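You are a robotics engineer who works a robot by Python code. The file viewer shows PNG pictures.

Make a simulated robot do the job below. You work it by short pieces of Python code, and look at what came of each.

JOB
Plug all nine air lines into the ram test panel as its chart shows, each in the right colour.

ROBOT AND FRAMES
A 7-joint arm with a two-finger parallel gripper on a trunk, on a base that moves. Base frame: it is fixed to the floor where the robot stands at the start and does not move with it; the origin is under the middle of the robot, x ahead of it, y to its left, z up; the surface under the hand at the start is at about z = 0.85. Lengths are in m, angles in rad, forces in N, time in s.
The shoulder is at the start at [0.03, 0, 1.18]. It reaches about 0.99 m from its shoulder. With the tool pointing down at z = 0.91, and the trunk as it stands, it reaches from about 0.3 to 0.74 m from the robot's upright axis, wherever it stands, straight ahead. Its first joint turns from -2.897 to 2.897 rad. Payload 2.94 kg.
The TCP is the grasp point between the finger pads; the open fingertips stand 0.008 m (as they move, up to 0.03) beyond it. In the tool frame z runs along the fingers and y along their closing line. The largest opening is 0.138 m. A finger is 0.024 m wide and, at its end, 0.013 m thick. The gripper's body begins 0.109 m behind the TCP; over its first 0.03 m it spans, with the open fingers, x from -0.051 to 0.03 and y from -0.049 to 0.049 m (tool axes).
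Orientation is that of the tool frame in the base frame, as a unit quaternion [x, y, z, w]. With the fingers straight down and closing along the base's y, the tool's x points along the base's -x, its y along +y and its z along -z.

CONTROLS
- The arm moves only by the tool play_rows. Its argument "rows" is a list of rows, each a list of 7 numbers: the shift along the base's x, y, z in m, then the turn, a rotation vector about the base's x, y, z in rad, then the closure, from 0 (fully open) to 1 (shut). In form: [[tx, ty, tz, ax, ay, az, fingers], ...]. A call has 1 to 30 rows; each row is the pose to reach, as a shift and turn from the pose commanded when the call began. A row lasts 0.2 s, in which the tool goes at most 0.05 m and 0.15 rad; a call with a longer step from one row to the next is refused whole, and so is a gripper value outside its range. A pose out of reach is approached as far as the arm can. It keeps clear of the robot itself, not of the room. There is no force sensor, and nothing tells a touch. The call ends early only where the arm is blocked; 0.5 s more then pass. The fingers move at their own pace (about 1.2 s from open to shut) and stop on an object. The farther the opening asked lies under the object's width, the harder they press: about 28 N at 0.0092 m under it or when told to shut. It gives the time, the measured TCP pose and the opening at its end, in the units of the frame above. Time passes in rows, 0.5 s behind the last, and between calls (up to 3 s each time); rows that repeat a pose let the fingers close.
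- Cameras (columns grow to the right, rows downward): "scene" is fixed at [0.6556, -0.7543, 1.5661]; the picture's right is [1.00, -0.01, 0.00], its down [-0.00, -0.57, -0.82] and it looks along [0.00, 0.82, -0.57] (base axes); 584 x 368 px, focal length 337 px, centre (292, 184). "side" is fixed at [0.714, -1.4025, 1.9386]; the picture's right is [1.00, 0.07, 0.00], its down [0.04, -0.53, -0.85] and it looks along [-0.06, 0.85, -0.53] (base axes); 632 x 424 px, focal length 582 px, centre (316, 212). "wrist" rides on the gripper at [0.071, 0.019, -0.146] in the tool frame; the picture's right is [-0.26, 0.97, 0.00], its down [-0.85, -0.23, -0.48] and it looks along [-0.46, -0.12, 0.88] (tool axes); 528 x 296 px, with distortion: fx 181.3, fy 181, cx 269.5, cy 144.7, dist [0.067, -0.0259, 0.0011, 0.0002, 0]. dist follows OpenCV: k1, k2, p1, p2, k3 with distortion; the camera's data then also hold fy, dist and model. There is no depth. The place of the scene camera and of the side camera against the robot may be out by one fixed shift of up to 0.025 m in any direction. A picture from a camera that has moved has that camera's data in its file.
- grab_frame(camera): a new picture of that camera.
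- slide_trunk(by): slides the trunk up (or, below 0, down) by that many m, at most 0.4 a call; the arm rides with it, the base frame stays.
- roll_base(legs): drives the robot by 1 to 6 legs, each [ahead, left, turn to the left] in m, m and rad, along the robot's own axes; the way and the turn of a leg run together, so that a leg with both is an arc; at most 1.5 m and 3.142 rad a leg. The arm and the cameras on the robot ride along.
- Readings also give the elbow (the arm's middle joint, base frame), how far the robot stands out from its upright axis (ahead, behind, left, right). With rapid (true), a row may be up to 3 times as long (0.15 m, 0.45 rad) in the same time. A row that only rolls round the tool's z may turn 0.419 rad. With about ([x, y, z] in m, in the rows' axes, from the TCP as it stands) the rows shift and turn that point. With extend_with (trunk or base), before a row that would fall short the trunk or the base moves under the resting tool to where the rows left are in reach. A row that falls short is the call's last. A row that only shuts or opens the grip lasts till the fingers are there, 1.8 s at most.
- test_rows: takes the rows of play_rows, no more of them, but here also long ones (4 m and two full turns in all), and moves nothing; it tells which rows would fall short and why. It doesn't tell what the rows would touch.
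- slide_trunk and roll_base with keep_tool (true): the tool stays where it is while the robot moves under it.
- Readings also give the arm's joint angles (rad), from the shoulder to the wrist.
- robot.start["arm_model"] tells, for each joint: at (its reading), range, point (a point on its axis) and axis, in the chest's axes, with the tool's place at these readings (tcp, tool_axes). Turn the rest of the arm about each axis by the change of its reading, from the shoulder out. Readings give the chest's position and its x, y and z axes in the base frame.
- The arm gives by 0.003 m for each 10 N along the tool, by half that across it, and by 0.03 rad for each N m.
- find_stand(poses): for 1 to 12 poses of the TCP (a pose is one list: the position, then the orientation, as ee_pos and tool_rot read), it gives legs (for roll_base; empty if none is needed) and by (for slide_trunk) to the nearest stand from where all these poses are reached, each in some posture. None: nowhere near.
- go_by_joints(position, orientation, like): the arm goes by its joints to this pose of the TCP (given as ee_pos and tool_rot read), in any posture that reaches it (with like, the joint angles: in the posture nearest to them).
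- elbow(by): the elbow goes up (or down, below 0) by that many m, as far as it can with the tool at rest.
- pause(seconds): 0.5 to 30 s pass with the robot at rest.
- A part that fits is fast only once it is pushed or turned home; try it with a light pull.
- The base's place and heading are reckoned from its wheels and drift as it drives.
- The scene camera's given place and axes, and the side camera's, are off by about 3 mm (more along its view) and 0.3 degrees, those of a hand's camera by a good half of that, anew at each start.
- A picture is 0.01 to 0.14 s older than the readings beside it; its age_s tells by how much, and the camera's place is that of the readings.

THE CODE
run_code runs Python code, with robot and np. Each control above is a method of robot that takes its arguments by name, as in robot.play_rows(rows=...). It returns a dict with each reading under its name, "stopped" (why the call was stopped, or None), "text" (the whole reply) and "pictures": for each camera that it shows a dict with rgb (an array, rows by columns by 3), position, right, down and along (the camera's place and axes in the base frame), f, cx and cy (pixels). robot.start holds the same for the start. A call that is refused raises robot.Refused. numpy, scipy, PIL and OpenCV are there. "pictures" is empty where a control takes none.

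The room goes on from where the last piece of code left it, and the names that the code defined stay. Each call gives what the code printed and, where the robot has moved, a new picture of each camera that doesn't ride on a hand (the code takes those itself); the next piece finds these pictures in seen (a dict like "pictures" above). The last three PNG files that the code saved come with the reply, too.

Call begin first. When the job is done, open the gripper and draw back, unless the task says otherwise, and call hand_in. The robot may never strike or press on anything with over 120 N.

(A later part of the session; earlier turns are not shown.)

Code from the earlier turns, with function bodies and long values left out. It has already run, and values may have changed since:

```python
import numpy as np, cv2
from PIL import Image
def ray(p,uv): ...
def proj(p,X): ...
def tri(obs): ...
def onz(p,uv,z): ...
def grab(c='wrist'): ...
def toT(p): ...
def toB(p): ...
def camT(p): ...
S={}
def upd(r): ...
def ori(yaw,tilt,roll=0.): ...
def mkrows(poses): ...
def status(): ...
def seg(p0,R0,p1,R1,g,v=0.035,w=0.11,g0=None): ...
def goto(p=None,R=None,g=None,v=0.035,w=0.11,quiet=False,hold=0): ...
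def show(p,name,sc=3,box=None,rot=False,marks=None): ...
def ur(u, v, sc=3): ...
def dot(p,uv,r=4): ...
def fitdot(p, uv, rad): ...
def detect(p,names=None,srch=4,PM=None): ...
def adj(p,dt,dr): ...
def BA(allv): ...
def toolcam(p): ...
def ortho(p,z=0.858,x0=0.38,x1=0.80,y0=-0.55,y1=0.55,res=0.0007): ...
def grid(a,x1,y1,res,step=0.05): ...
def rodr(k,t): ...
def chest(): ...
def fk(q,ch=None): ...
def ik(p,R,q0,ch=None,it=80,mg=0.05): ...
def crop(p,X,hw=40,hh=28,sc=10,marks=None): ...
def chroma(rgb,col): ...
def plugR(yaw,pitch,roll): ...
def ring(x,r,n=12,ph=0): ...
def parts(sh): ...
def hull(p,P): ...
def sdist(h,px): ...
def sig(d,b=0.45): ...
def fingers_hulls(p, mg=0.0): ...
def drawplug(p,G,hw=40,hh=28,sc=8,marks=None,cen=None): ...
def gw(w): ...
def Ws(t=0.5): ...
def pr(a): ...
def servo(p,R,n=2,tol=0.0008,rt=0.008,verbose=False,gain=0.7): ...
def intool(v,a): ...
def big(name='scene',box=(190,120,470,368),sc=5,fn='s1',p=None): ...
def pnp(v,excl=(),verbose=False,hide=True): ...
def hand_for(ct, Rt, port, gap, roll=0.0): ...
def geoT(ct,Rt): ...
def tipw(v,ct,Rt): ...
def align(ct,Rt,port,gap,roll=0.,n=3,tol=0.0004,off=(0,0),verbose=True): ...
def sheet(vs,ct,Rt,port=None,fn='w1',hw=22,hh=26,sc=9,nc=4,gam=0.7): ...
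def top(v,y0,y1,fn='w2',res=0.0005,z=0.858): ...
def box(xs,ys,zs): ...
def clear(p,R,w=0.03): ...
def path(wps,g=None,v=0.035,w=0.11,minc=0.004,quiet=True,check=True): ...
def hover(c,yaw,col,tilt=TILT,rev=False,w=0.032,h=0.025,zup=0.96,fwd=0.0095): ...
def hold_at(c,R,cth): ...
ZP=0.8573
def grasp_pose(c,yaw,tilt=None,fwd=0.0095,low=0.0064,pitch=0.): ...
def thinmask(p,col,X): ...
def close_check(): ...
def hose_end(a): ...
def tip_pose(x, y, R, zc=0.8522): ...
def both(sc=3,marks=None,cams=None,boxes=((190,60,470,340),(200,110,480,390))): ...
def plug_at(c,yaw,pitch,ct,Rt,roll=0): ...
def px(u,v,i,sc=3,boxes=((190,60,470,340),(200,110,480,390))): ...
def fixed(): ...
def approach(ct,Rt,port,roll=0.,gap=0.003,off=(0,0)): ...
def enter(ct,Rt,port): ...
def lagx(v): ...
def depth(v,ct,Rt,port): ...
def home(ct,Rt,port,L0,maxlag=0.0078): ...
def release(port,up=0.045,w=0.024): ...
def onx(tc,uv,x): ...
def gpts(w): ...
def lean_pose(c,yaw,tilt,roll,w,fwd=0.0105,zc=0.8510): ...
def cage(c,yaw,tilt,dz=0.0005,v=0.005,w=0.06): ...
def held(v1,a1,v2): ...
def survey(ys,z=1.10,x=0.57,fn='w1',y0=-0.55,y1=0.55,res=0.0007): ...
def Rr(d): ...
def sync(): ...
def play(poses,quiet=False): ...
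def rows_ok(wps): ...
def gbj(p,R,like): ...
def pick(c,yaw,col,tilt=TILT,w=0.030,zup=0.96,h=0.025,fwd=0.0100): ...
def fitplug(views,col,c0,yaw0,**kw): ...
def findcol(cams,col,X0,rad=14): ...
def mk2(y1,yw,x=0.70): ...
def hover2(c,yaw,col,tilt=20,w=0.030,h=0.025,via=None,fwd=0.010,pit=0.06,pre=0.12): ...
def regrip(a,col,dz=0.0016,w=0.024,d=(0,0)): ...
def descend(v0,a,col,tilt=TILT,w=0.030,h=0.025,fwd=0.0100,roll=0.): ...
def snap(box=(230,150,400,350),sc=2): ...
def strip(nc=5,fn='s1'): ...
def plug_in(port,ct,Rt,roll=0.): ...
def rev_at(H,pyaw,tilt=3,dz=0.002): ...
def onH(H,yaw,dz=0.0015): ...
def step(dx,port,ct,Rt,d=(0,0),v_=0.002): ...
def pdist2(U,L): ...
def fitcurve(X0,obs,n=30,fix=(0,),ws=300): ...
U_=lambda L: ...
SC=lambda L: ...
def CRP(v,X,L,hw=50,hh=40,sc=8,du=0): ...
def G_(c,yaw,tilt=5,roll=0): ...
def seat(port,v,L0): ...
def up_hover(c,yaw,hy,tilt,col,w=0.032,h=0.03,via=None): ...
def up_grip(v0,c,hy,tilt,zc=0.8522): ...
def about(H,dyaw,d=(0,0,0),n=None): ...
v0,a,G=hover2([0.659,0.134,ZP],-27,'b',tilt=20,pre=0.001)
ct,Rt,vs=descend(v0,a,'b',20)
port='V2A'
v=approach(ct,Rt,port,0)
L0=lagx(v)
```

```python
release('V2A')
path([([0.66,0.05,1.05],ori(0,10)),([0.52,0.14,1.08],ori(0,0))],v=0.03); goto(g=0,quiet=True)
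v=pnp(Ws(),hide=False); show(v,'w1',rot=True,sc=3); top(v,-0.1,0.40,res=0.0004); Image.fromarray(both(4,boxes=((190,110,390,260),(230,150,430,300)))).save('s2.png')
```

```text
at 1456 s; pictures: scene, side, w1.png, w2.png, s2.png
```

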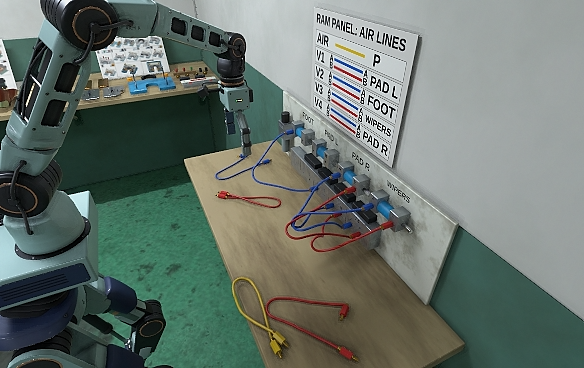

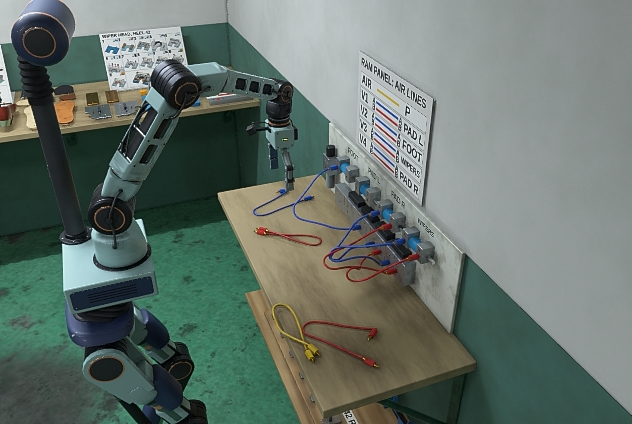

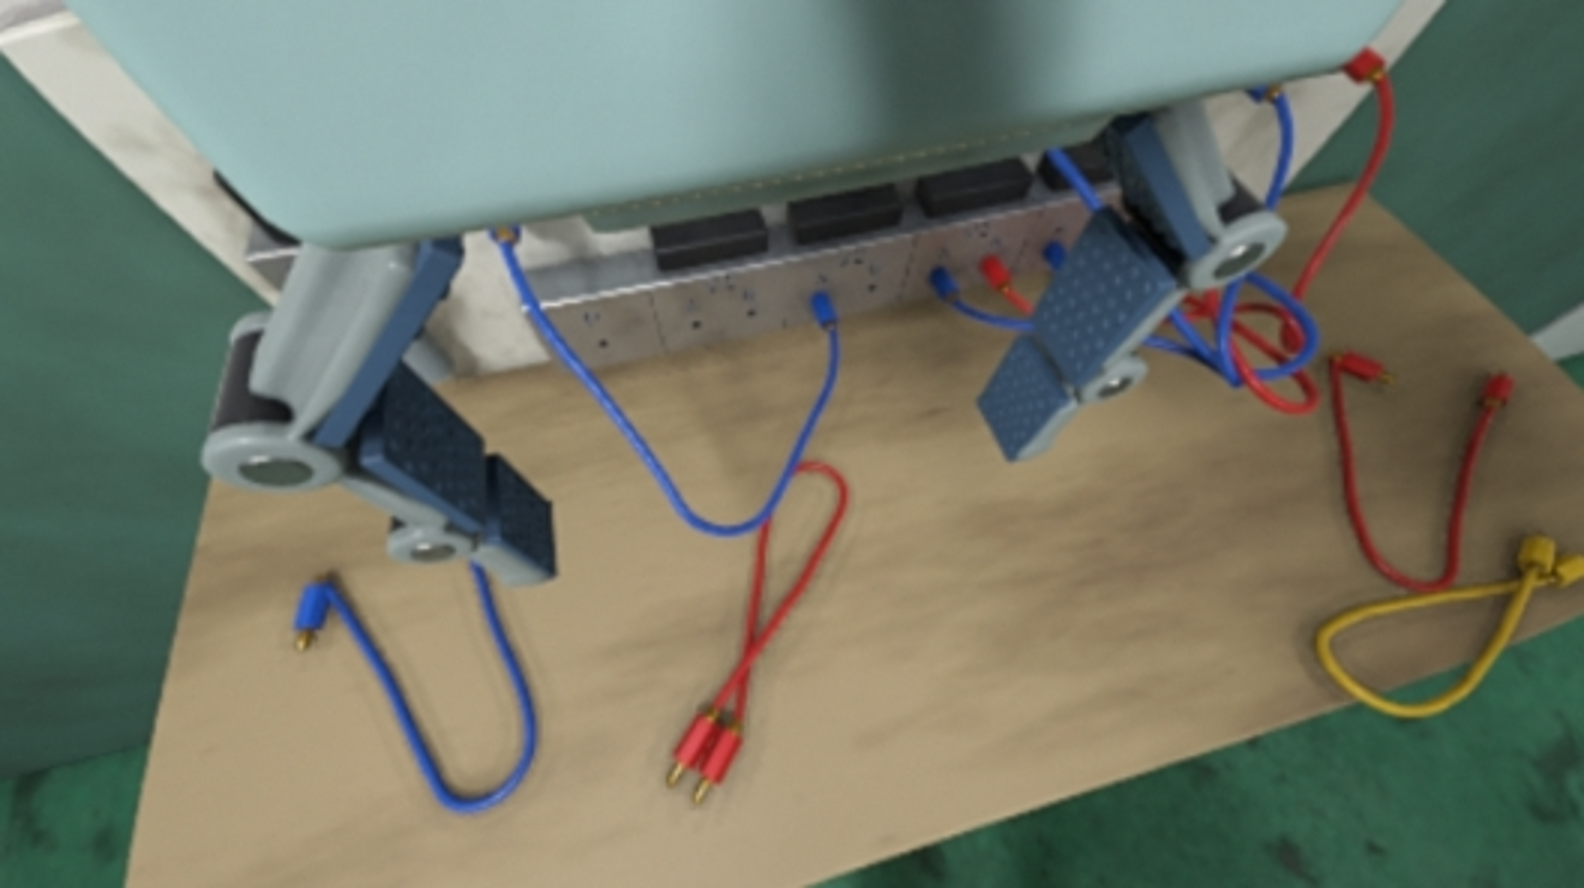

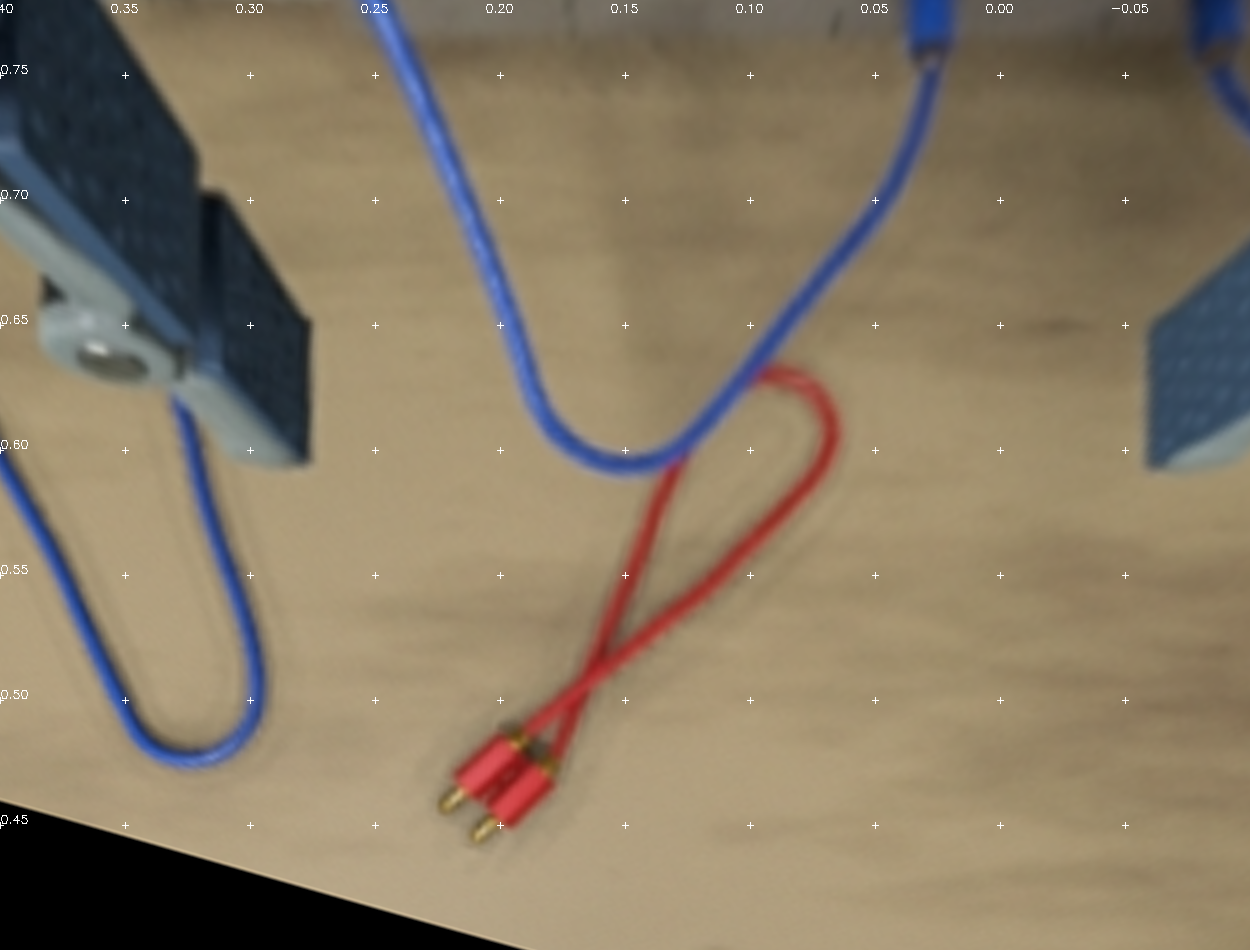

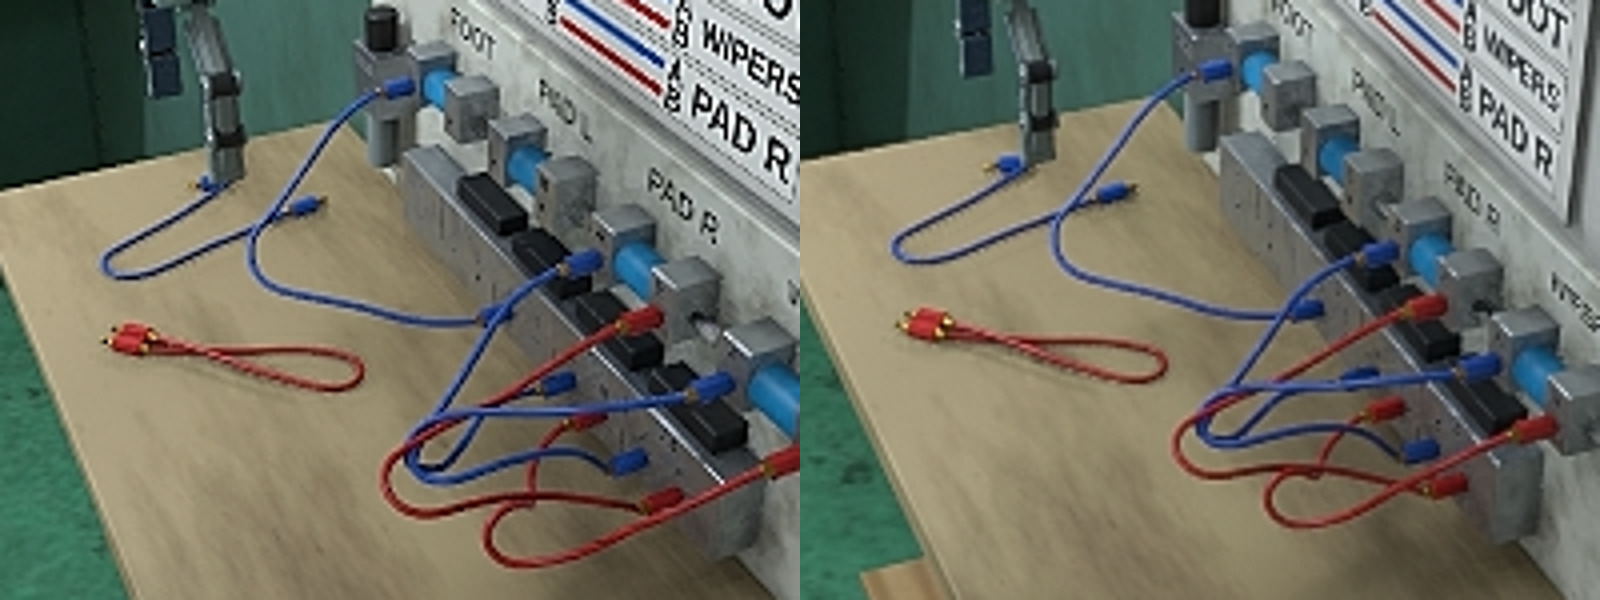

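```python
goto(g=gw(0.06),quiet=True)
R=ori(43,25); path([([0.46,0.19,1.0],R),([0.465,0.195,0.93],R)],v=0.03)
v=Ws(); print(status()); show(v,'w1',rot=True,sc=3)
Image.fromarray(grid(ortho(v,0.8573,0.42,0.54,0.14,0.26,0.00015),0.54,0.26,0.00015,0.01)).save('w2.png')
```

```text
t=1460.4 p=[0.4676 0.1919 0.9301] err_mm=[ 2.6 -3.1  0.1] roterr=[ 0.    -0.006 -0.003] w=0.0604 q=[ 0.15  0.48  0.52  2.24 -0.51  0.09  0.03]
at 1460 s; pictures: scene, side, w1.png, w2.png
```

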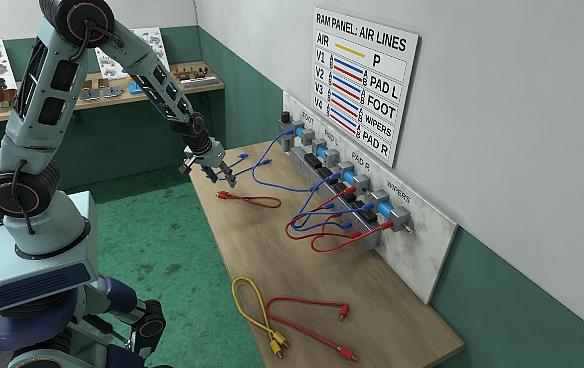

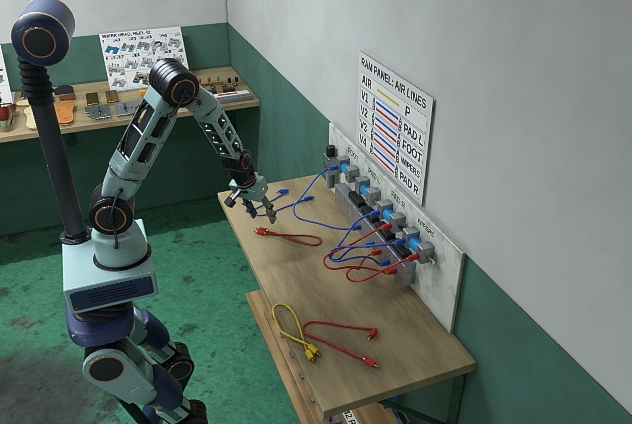

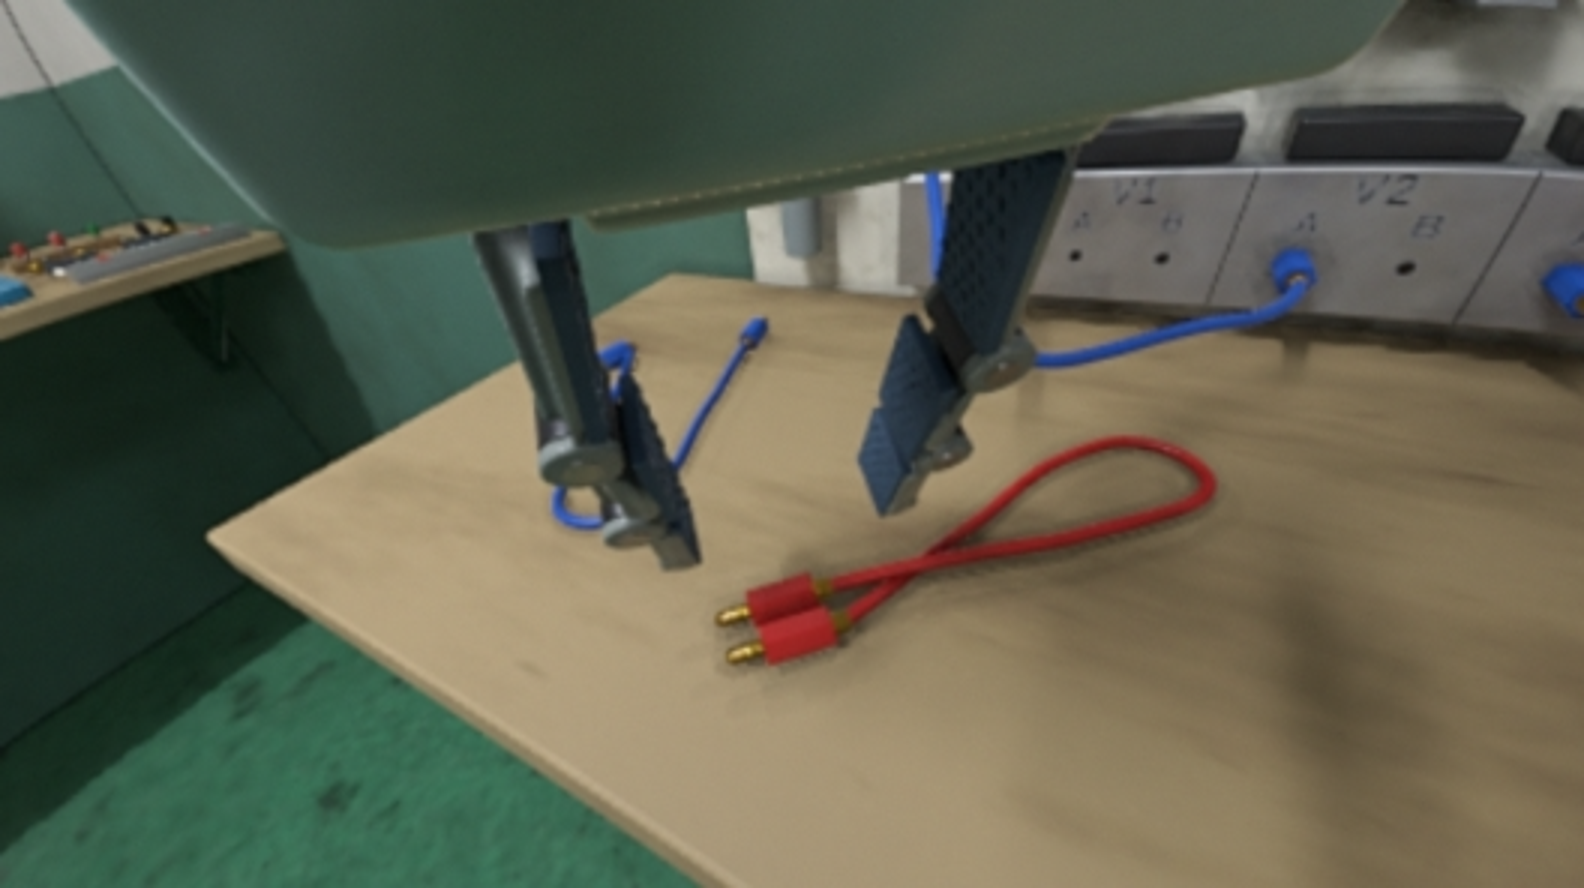

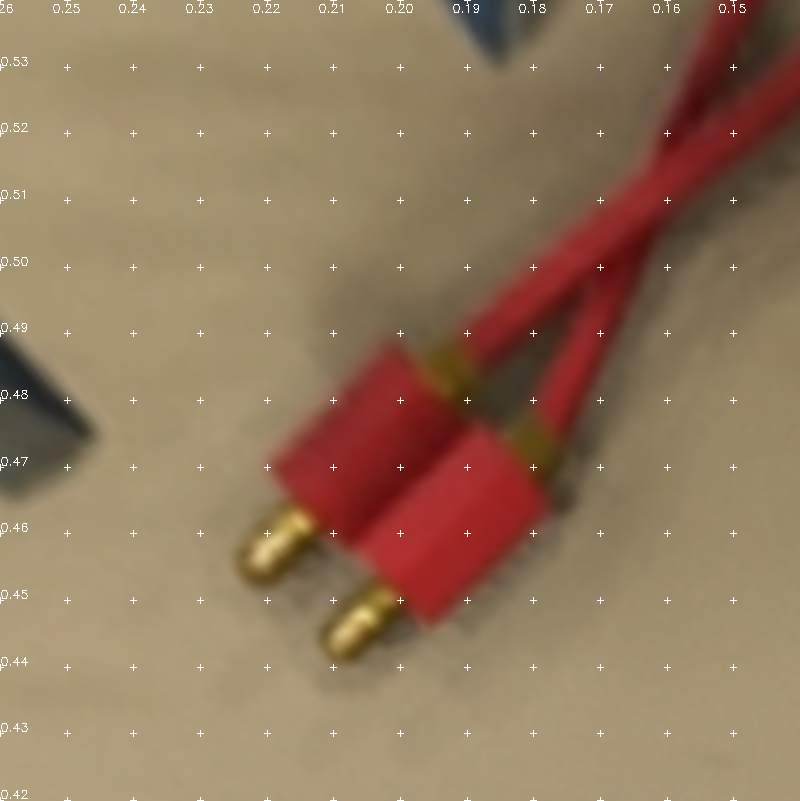

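```python
goto(g=gw(0.002),quiet=True)
R=ori(45,25); u=np.array([np.cos(np.radians(45)),np.sin(np.radians(45)),0]); Gc=np.array([0.4667,0.1982,0])
def edge(s,z): return Gc+u*s+[0,0,z]-R@np.array([0.012,0,0.030])
err=v['tp']-S['cp']
path([(edge(0,0.872)-err,R)],v=0.015); v1=servo(edge(0,0.870),R,n=2); err=v1['tp']-S['cp']
path([(edge(0,0.8615)-err,R)],v=0.004); v2=Ws(); print(status(), v2['tp']-edge(0,0.8615))
path([(edge(-0.003,0.859)-err,R),(edge(-0.010,0.8555)-err,R),(edge(-0.028,0.855)-err,R)],v=0.004); v3=Ws(); print(status())
path([(edge(-0.022,0.857)-err,R),(edge(-0.01,0.90)-err,R)],v=0.015); v4=Ws()
Image.fromarray(np.hstack([show(x,None,rot=True,sc=4,box=(200,60,330,180)) for x in (v2,v3,v4)])).save('w1.png')
Image.fromarray(grid(ortho(v4,0.8573,0.41,0.53,0.14,0.26,0.00015),0.53,0.26,0.00015,0.01)).save('w2.png')
```

```text
t=1466.0 p=[0.4641 0.1966 0.8949] err_mm=[ 1.9 -2.5  1.4] roterr=[-0.    -0.002 -0.005] w=0.0 q=[ 0.02  0.56  0.39  2.24 -0.54 -0.01  0.03] [-0.0008 -0.0005  0.0009]
t=1468.3 p=[0.4453 0.1765 0.887 ] err_mm=[ 3.  -2.8 -0. ] roterr=[ 0.001 -0.004 -0.008] w=0.0 q=[ 0.04  0.54  0.36  2.32 -0.55 -0.08  0.01]
at 1470 s; pictures: scene, side, w1.png, w2.png
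```

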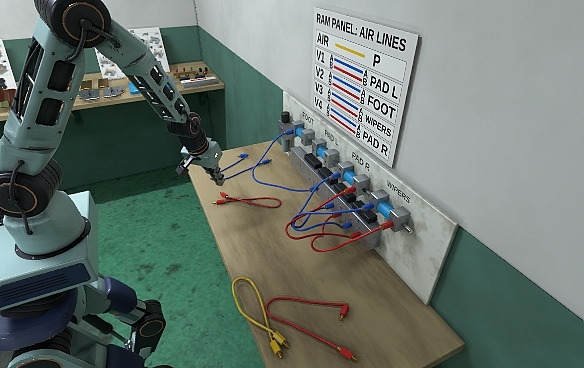

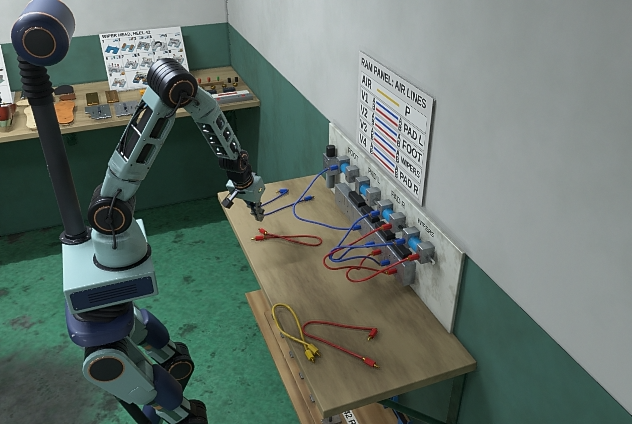

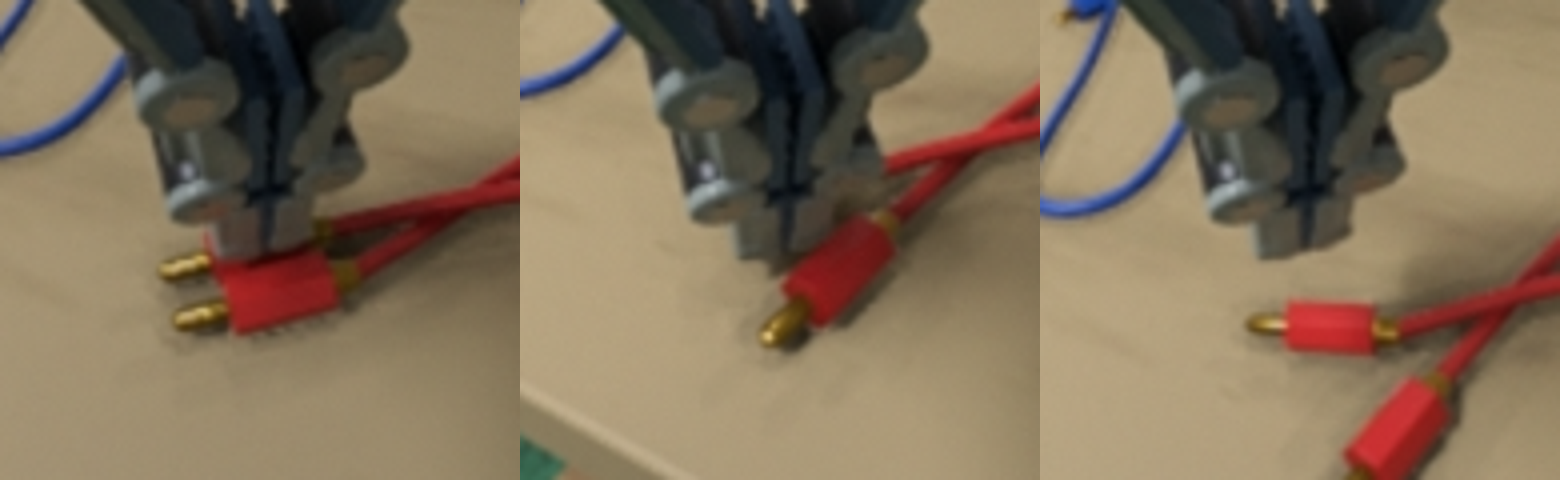

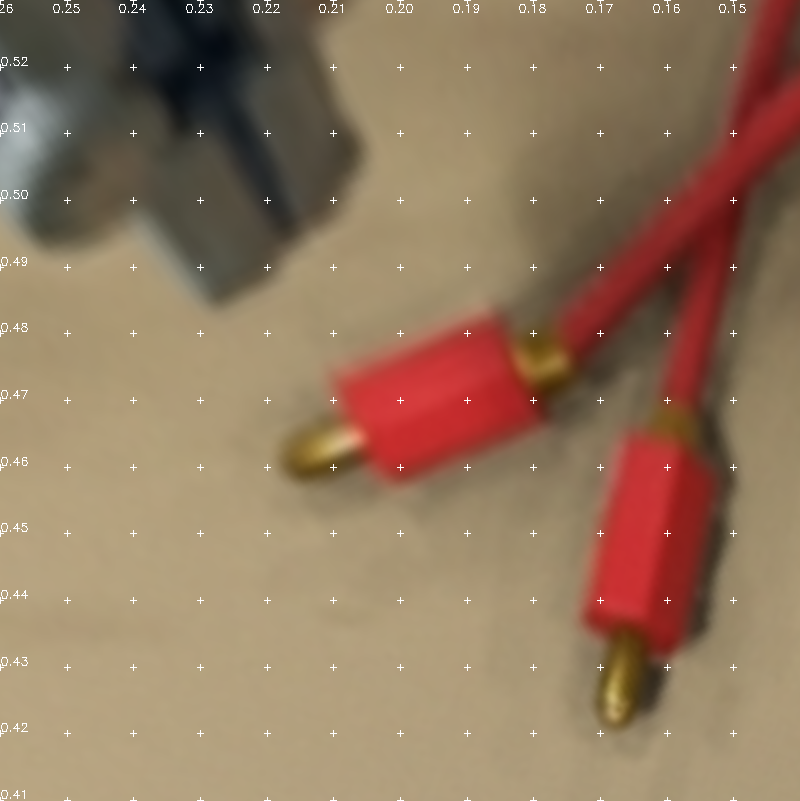

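```python
path([([0.465,0.19,0.97],ori(60,20))],v=0.03)
v0,a,G=hover2([0.469,0.194,ZP],112,'r',tilt=20,w=0.025,pre=0.04)
```

```text
clear at grasp (0.0334, 'kn')
c=[0.4691 0.1914 0.8573] ypr=[111.1  -0.    0.1] 0.101 t=1475.9 p=[0.4749 0.1802 0.9091] err_mm=[ 1.6 -3.1  0.9] roterr=[0.001 0.001 0.   ] w=0.0249 q=[ 0.58  1.06  1.12  1.82 -0.75  0.89 -1.17]
at 1476 s; pictures: scene, side, w1.png, w2.png
```

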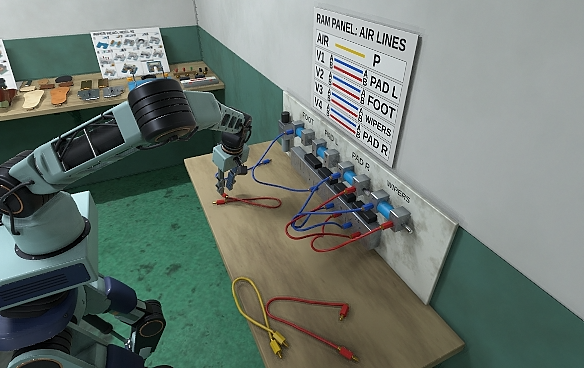

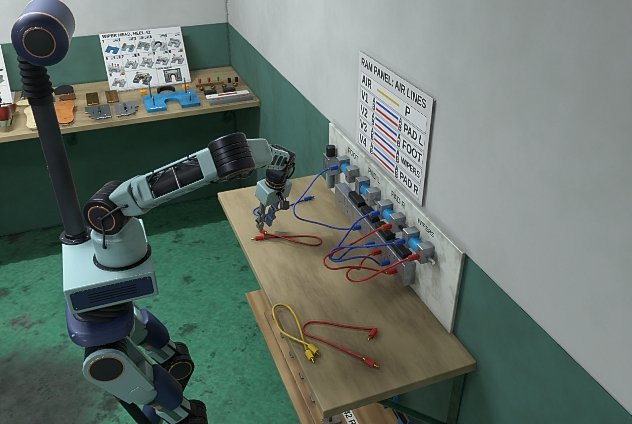

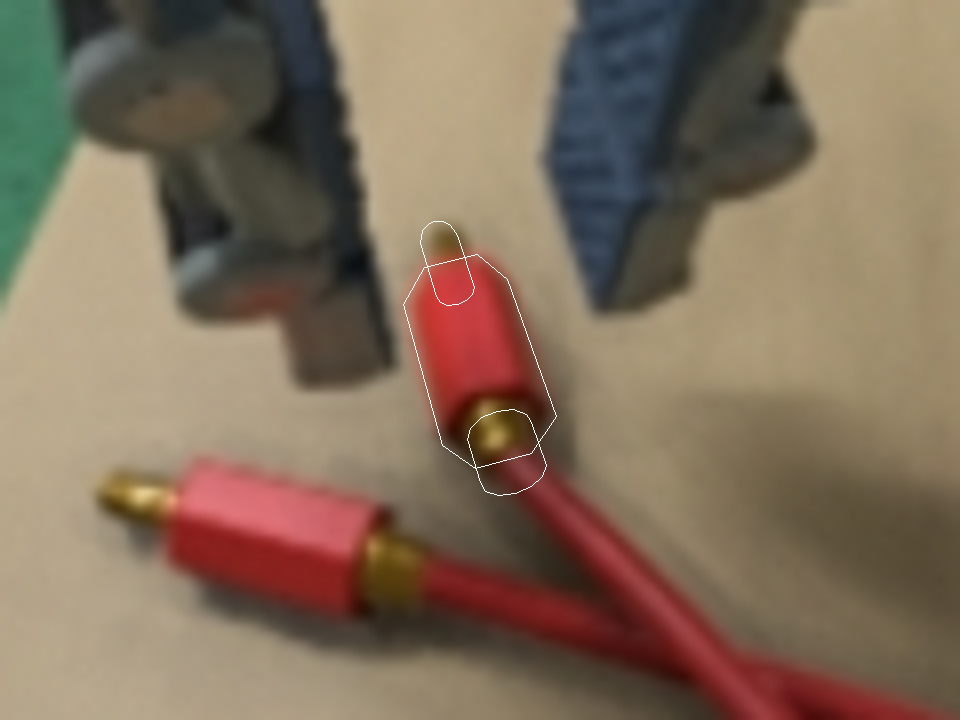

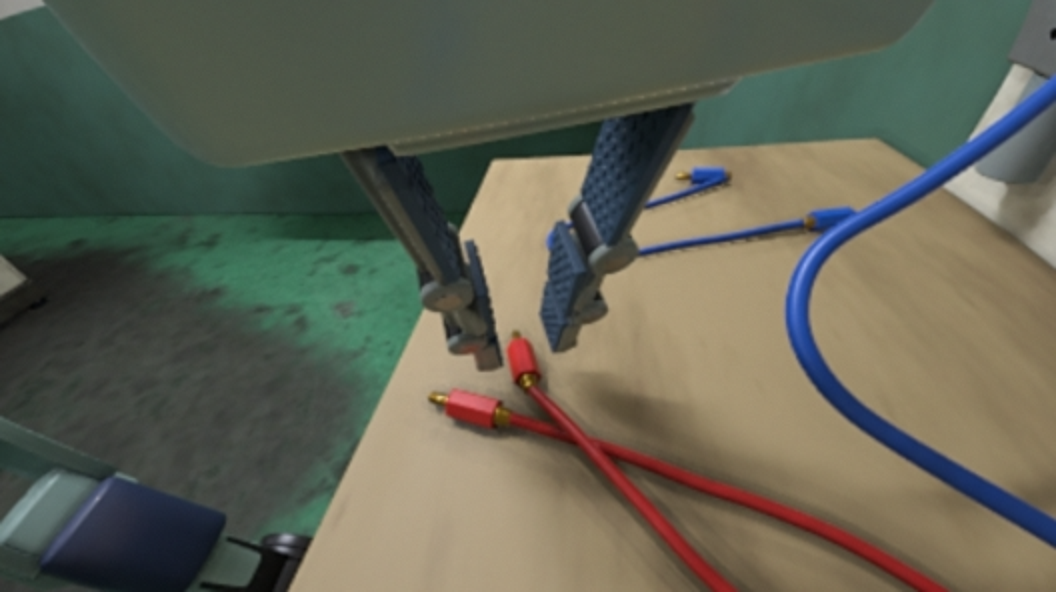

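```python
a[3]=np.radians(110)
ct,Rt,vs=descend(v0,a,'r',20,w=0.025); print(ct)
ims=[]; B=(190,150,330,250)
path([plug_at([0.470,0.203,ZP+0.002],135,0,ct,Rt)],v=0.008,w=0.07,minc=0.001); Ws(); snap(B,3)
for c,y in [([0.468,0.20,0.885],136),([0.46,0.14,0.888],138),([0.455,0.075,0.88],142),([0.455,0.07,ZP+0.002],142)]:
    path([plug_at(c,y,0,ct,Rt)],v=0.012,w=0.07,minc=0.001); Ws(); snap(B,3)
goto(g=gw(0.028),quiet=True); goto(S['cp']+[0,0,0.06],quiet=True)
path([([0.49,0.10,0.99],ori(90,5))]); v=Ws(); strip(3); top(v,-0.15,0.30); show(v,'w1',rot=True,sc=2);
```

```text
low c=[0.4679 0.1903 0.8573] ypr=[109.6  -0.    0.1] 0.126 corner z 0.8509 [-0.0019  0.0009  0.0282]
closed t=1481.3 p=[0.4728 0.1801 0.8837] err_mm=[ 2.4 -3.3  2. ] roterr=[-0.     0.001 -0.005] w=0.0161 q=[ 0.56  1.07  1.07  1.84 -0.78  0.81 -1.12]
[-0.0019  0.0008  0.0282]
at 1495 s; pictures: scene, side, s1.png, w2.png, w1.png
```

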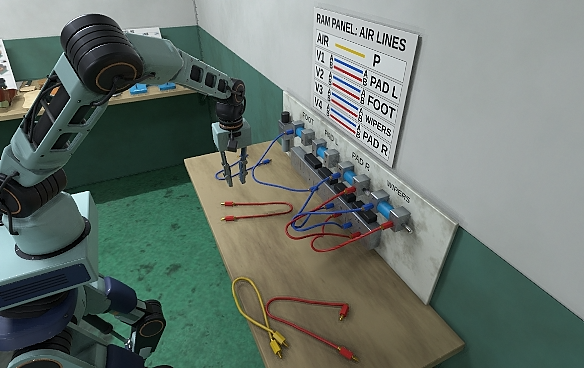

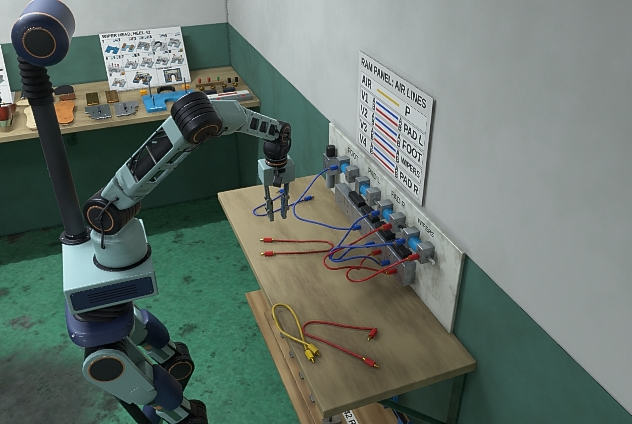

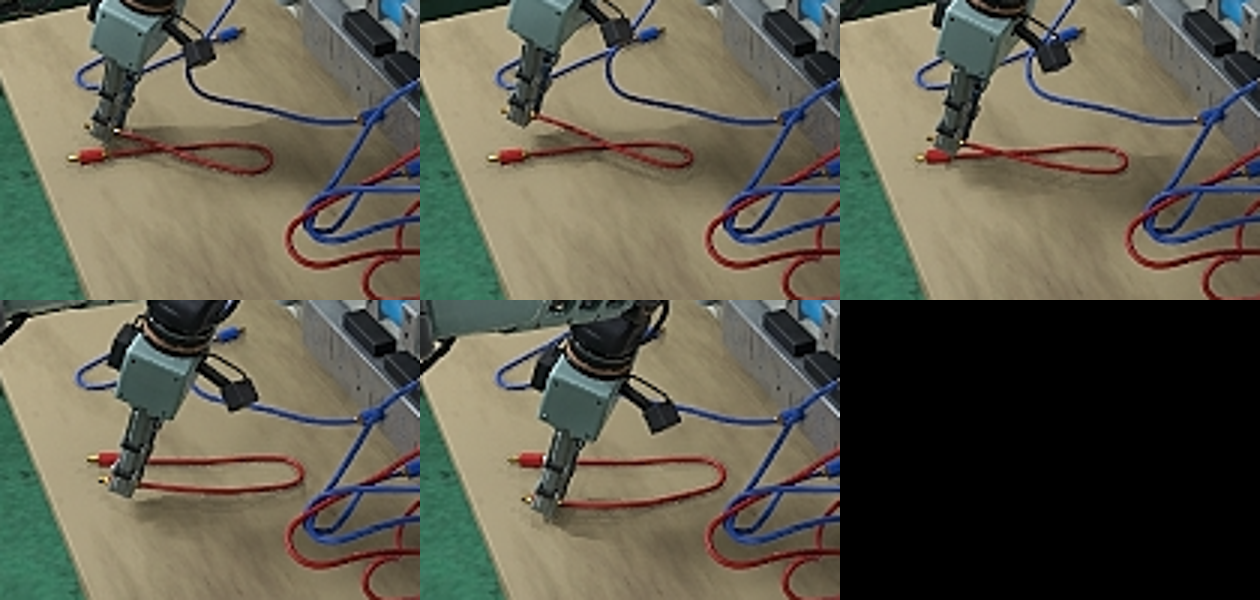

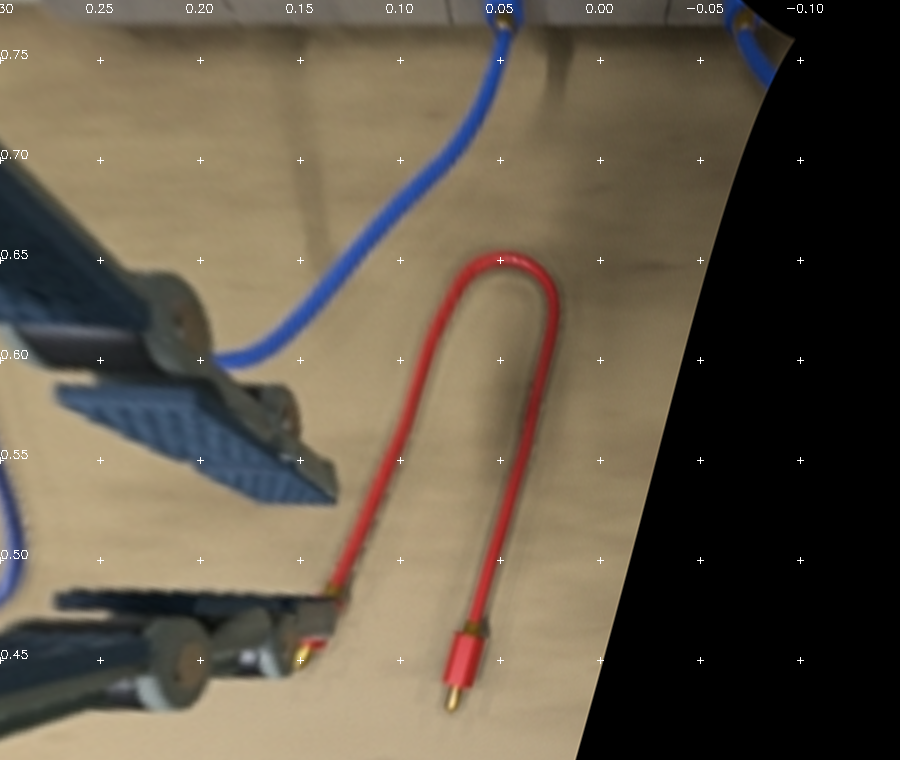

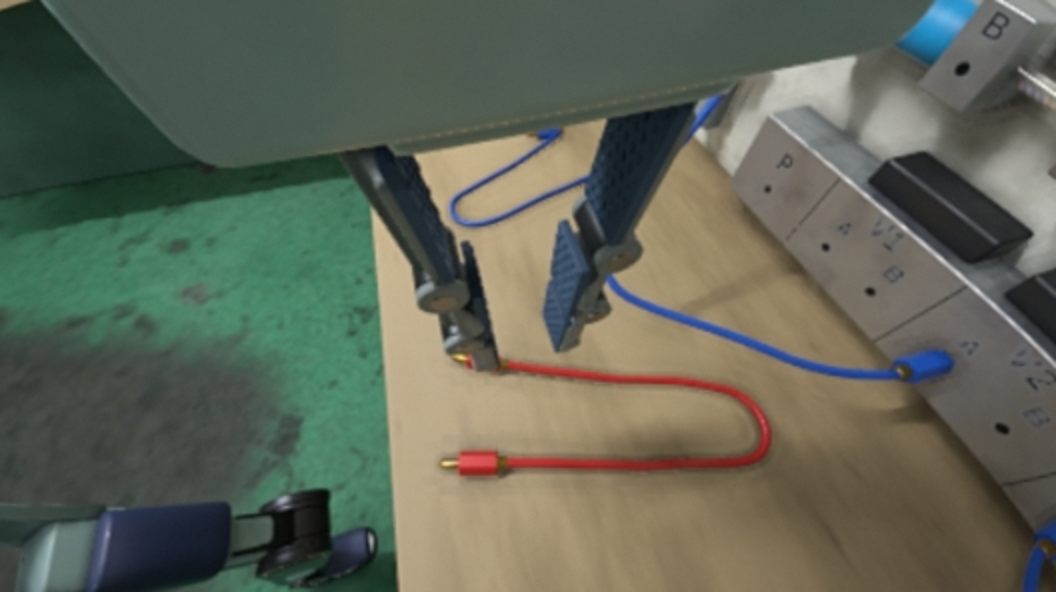

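```python
v0,a,G=hover2([0.467,0.14,ZP],155,'r',tilt=20,w=0.03,pre=0.05)
ct,Rt,vs=descend(v0,a,'r',20); print(ct); sheet(vs,ct,Rt,fn='w3');
```

```text
clear at grasp (0.0334, 'kn')
c=[0.4681 0.1409 0.8573] ypr=[151.7  -0.    0. ] 0.089 t=1499.9 p=[0.4793 0.1325 0.9098] err_mm=[ 1.9 -2.7  1.6] roterr=[-0.006  0.001 -0.004] w=0.0295 q=[ 0.55  1.2   1.2   1.61 -0.84  1.31 -1.89]
low c=[0.4681 0.1405 0.8573] ypr=[151.8  -0.    0. ] 0.085 corner z 0.8511 [-0.0021  0.0002  0.0285]
closed t=1504.2 p=[0.4775 0.1357 0.8836] err_mm=[ 1.9 -2.1  2.1] roterr=[-0.005 -0.002 -0.004] w=0.0164 q=[ 0.54  1.23  1.16  1.62 -0.86  1.24 -1.84]
[-0.0021  0.0008  0.0285]
at 1504 s; pictures: scene, side, w1.png, w2.png, w3.png
```

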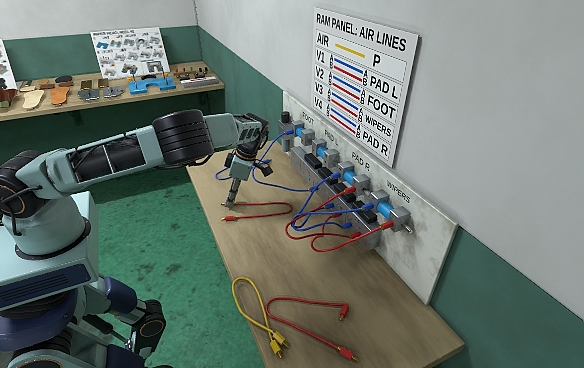

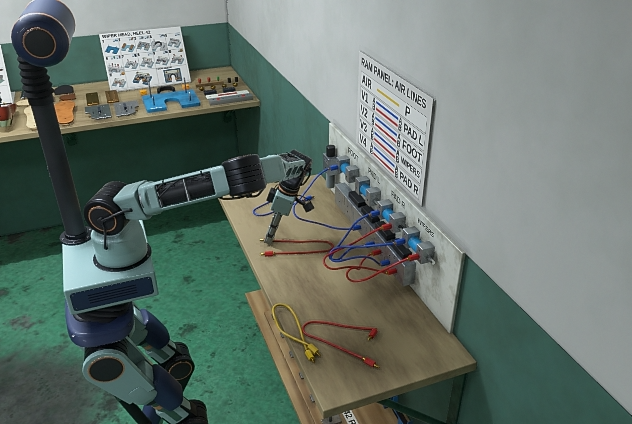

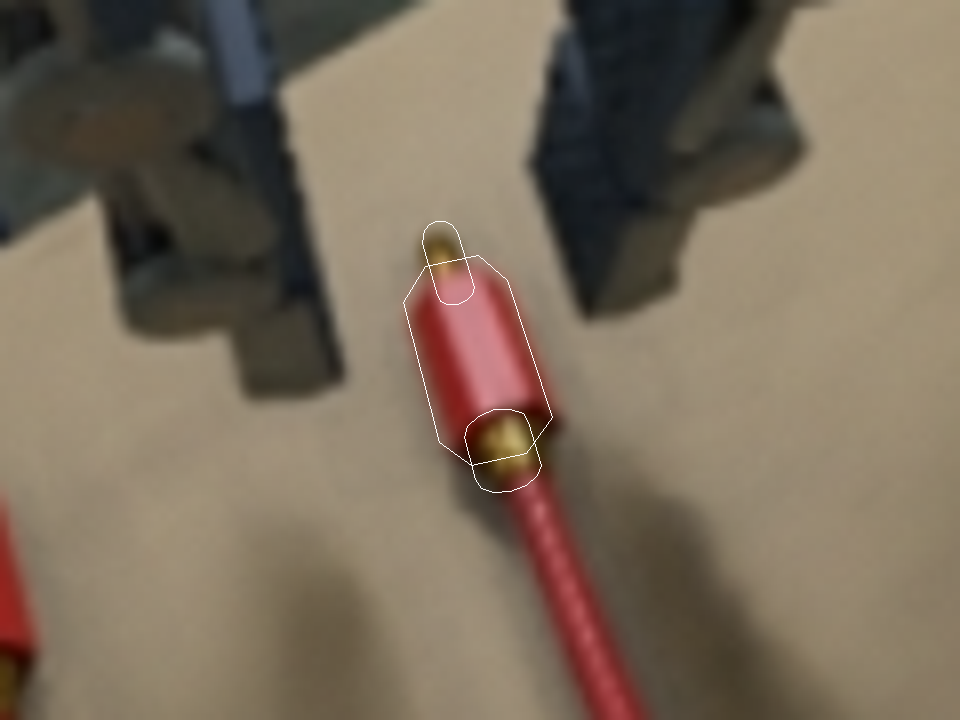

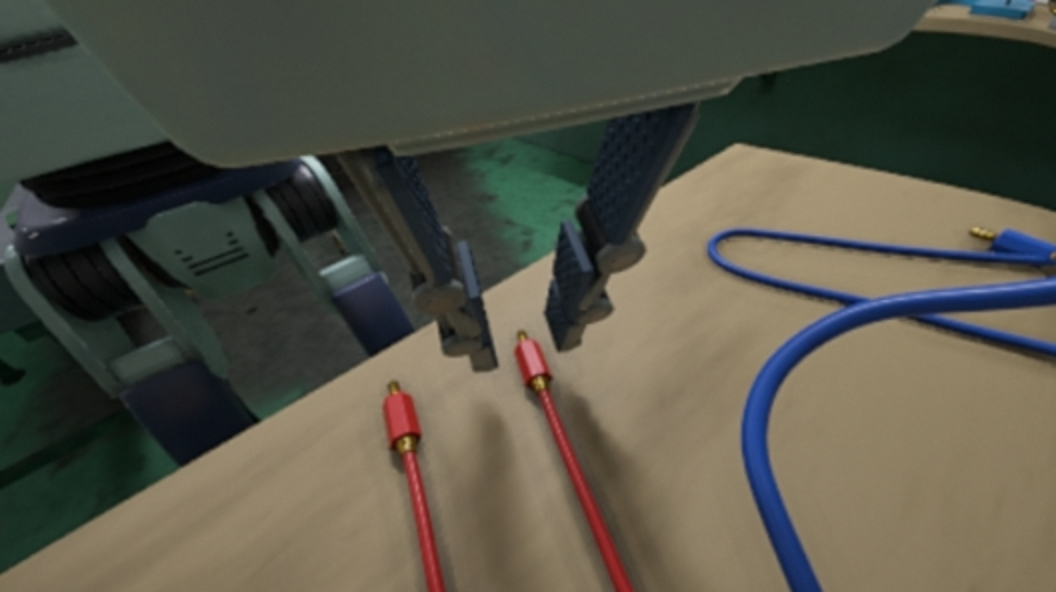

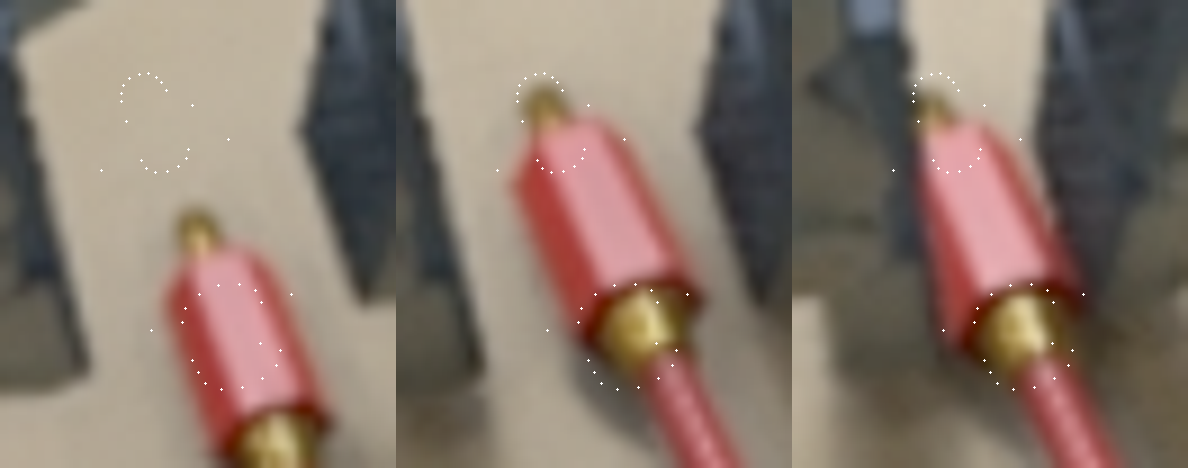

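```python
W=[([0.468,0.141,0.88],152,0),([0.47,0.125,0.95],135,8),([0.49,0.10,1.05],115,18),([0.51,0.10,1.15],95,25),([0.53,0.11,1.24],80,25),([0.54,0.12,1.28],60,25)]
print(rows_ok([plug_at(c,y,p,ct,Rt) for c,y,p in W]))
ims=[]; B=(190,90,330,250); vv=[vs[-1]]
for c,y,p in W:
    path([plug_at(c,y,p,ct,Rt)],v=0.011,w=0.07); vv.append(Ws()); snap(B,3)
strip(3); sheet(vv[::2],ct,Rt); print(status())
```

```text
every row is in reach
t=1519.9 p=[0.5338 0.0997 1.2986] err_mm=[ 3.9 -1.2 -0.1] roterr=[-0.     0.002 -0.005] w=0.0164 q=[ 1.36  0.56  1.7   1.66  0.01  0.98 -0.86]
at 1520 s; pictures: scene, side, s1.png, w1.png
```

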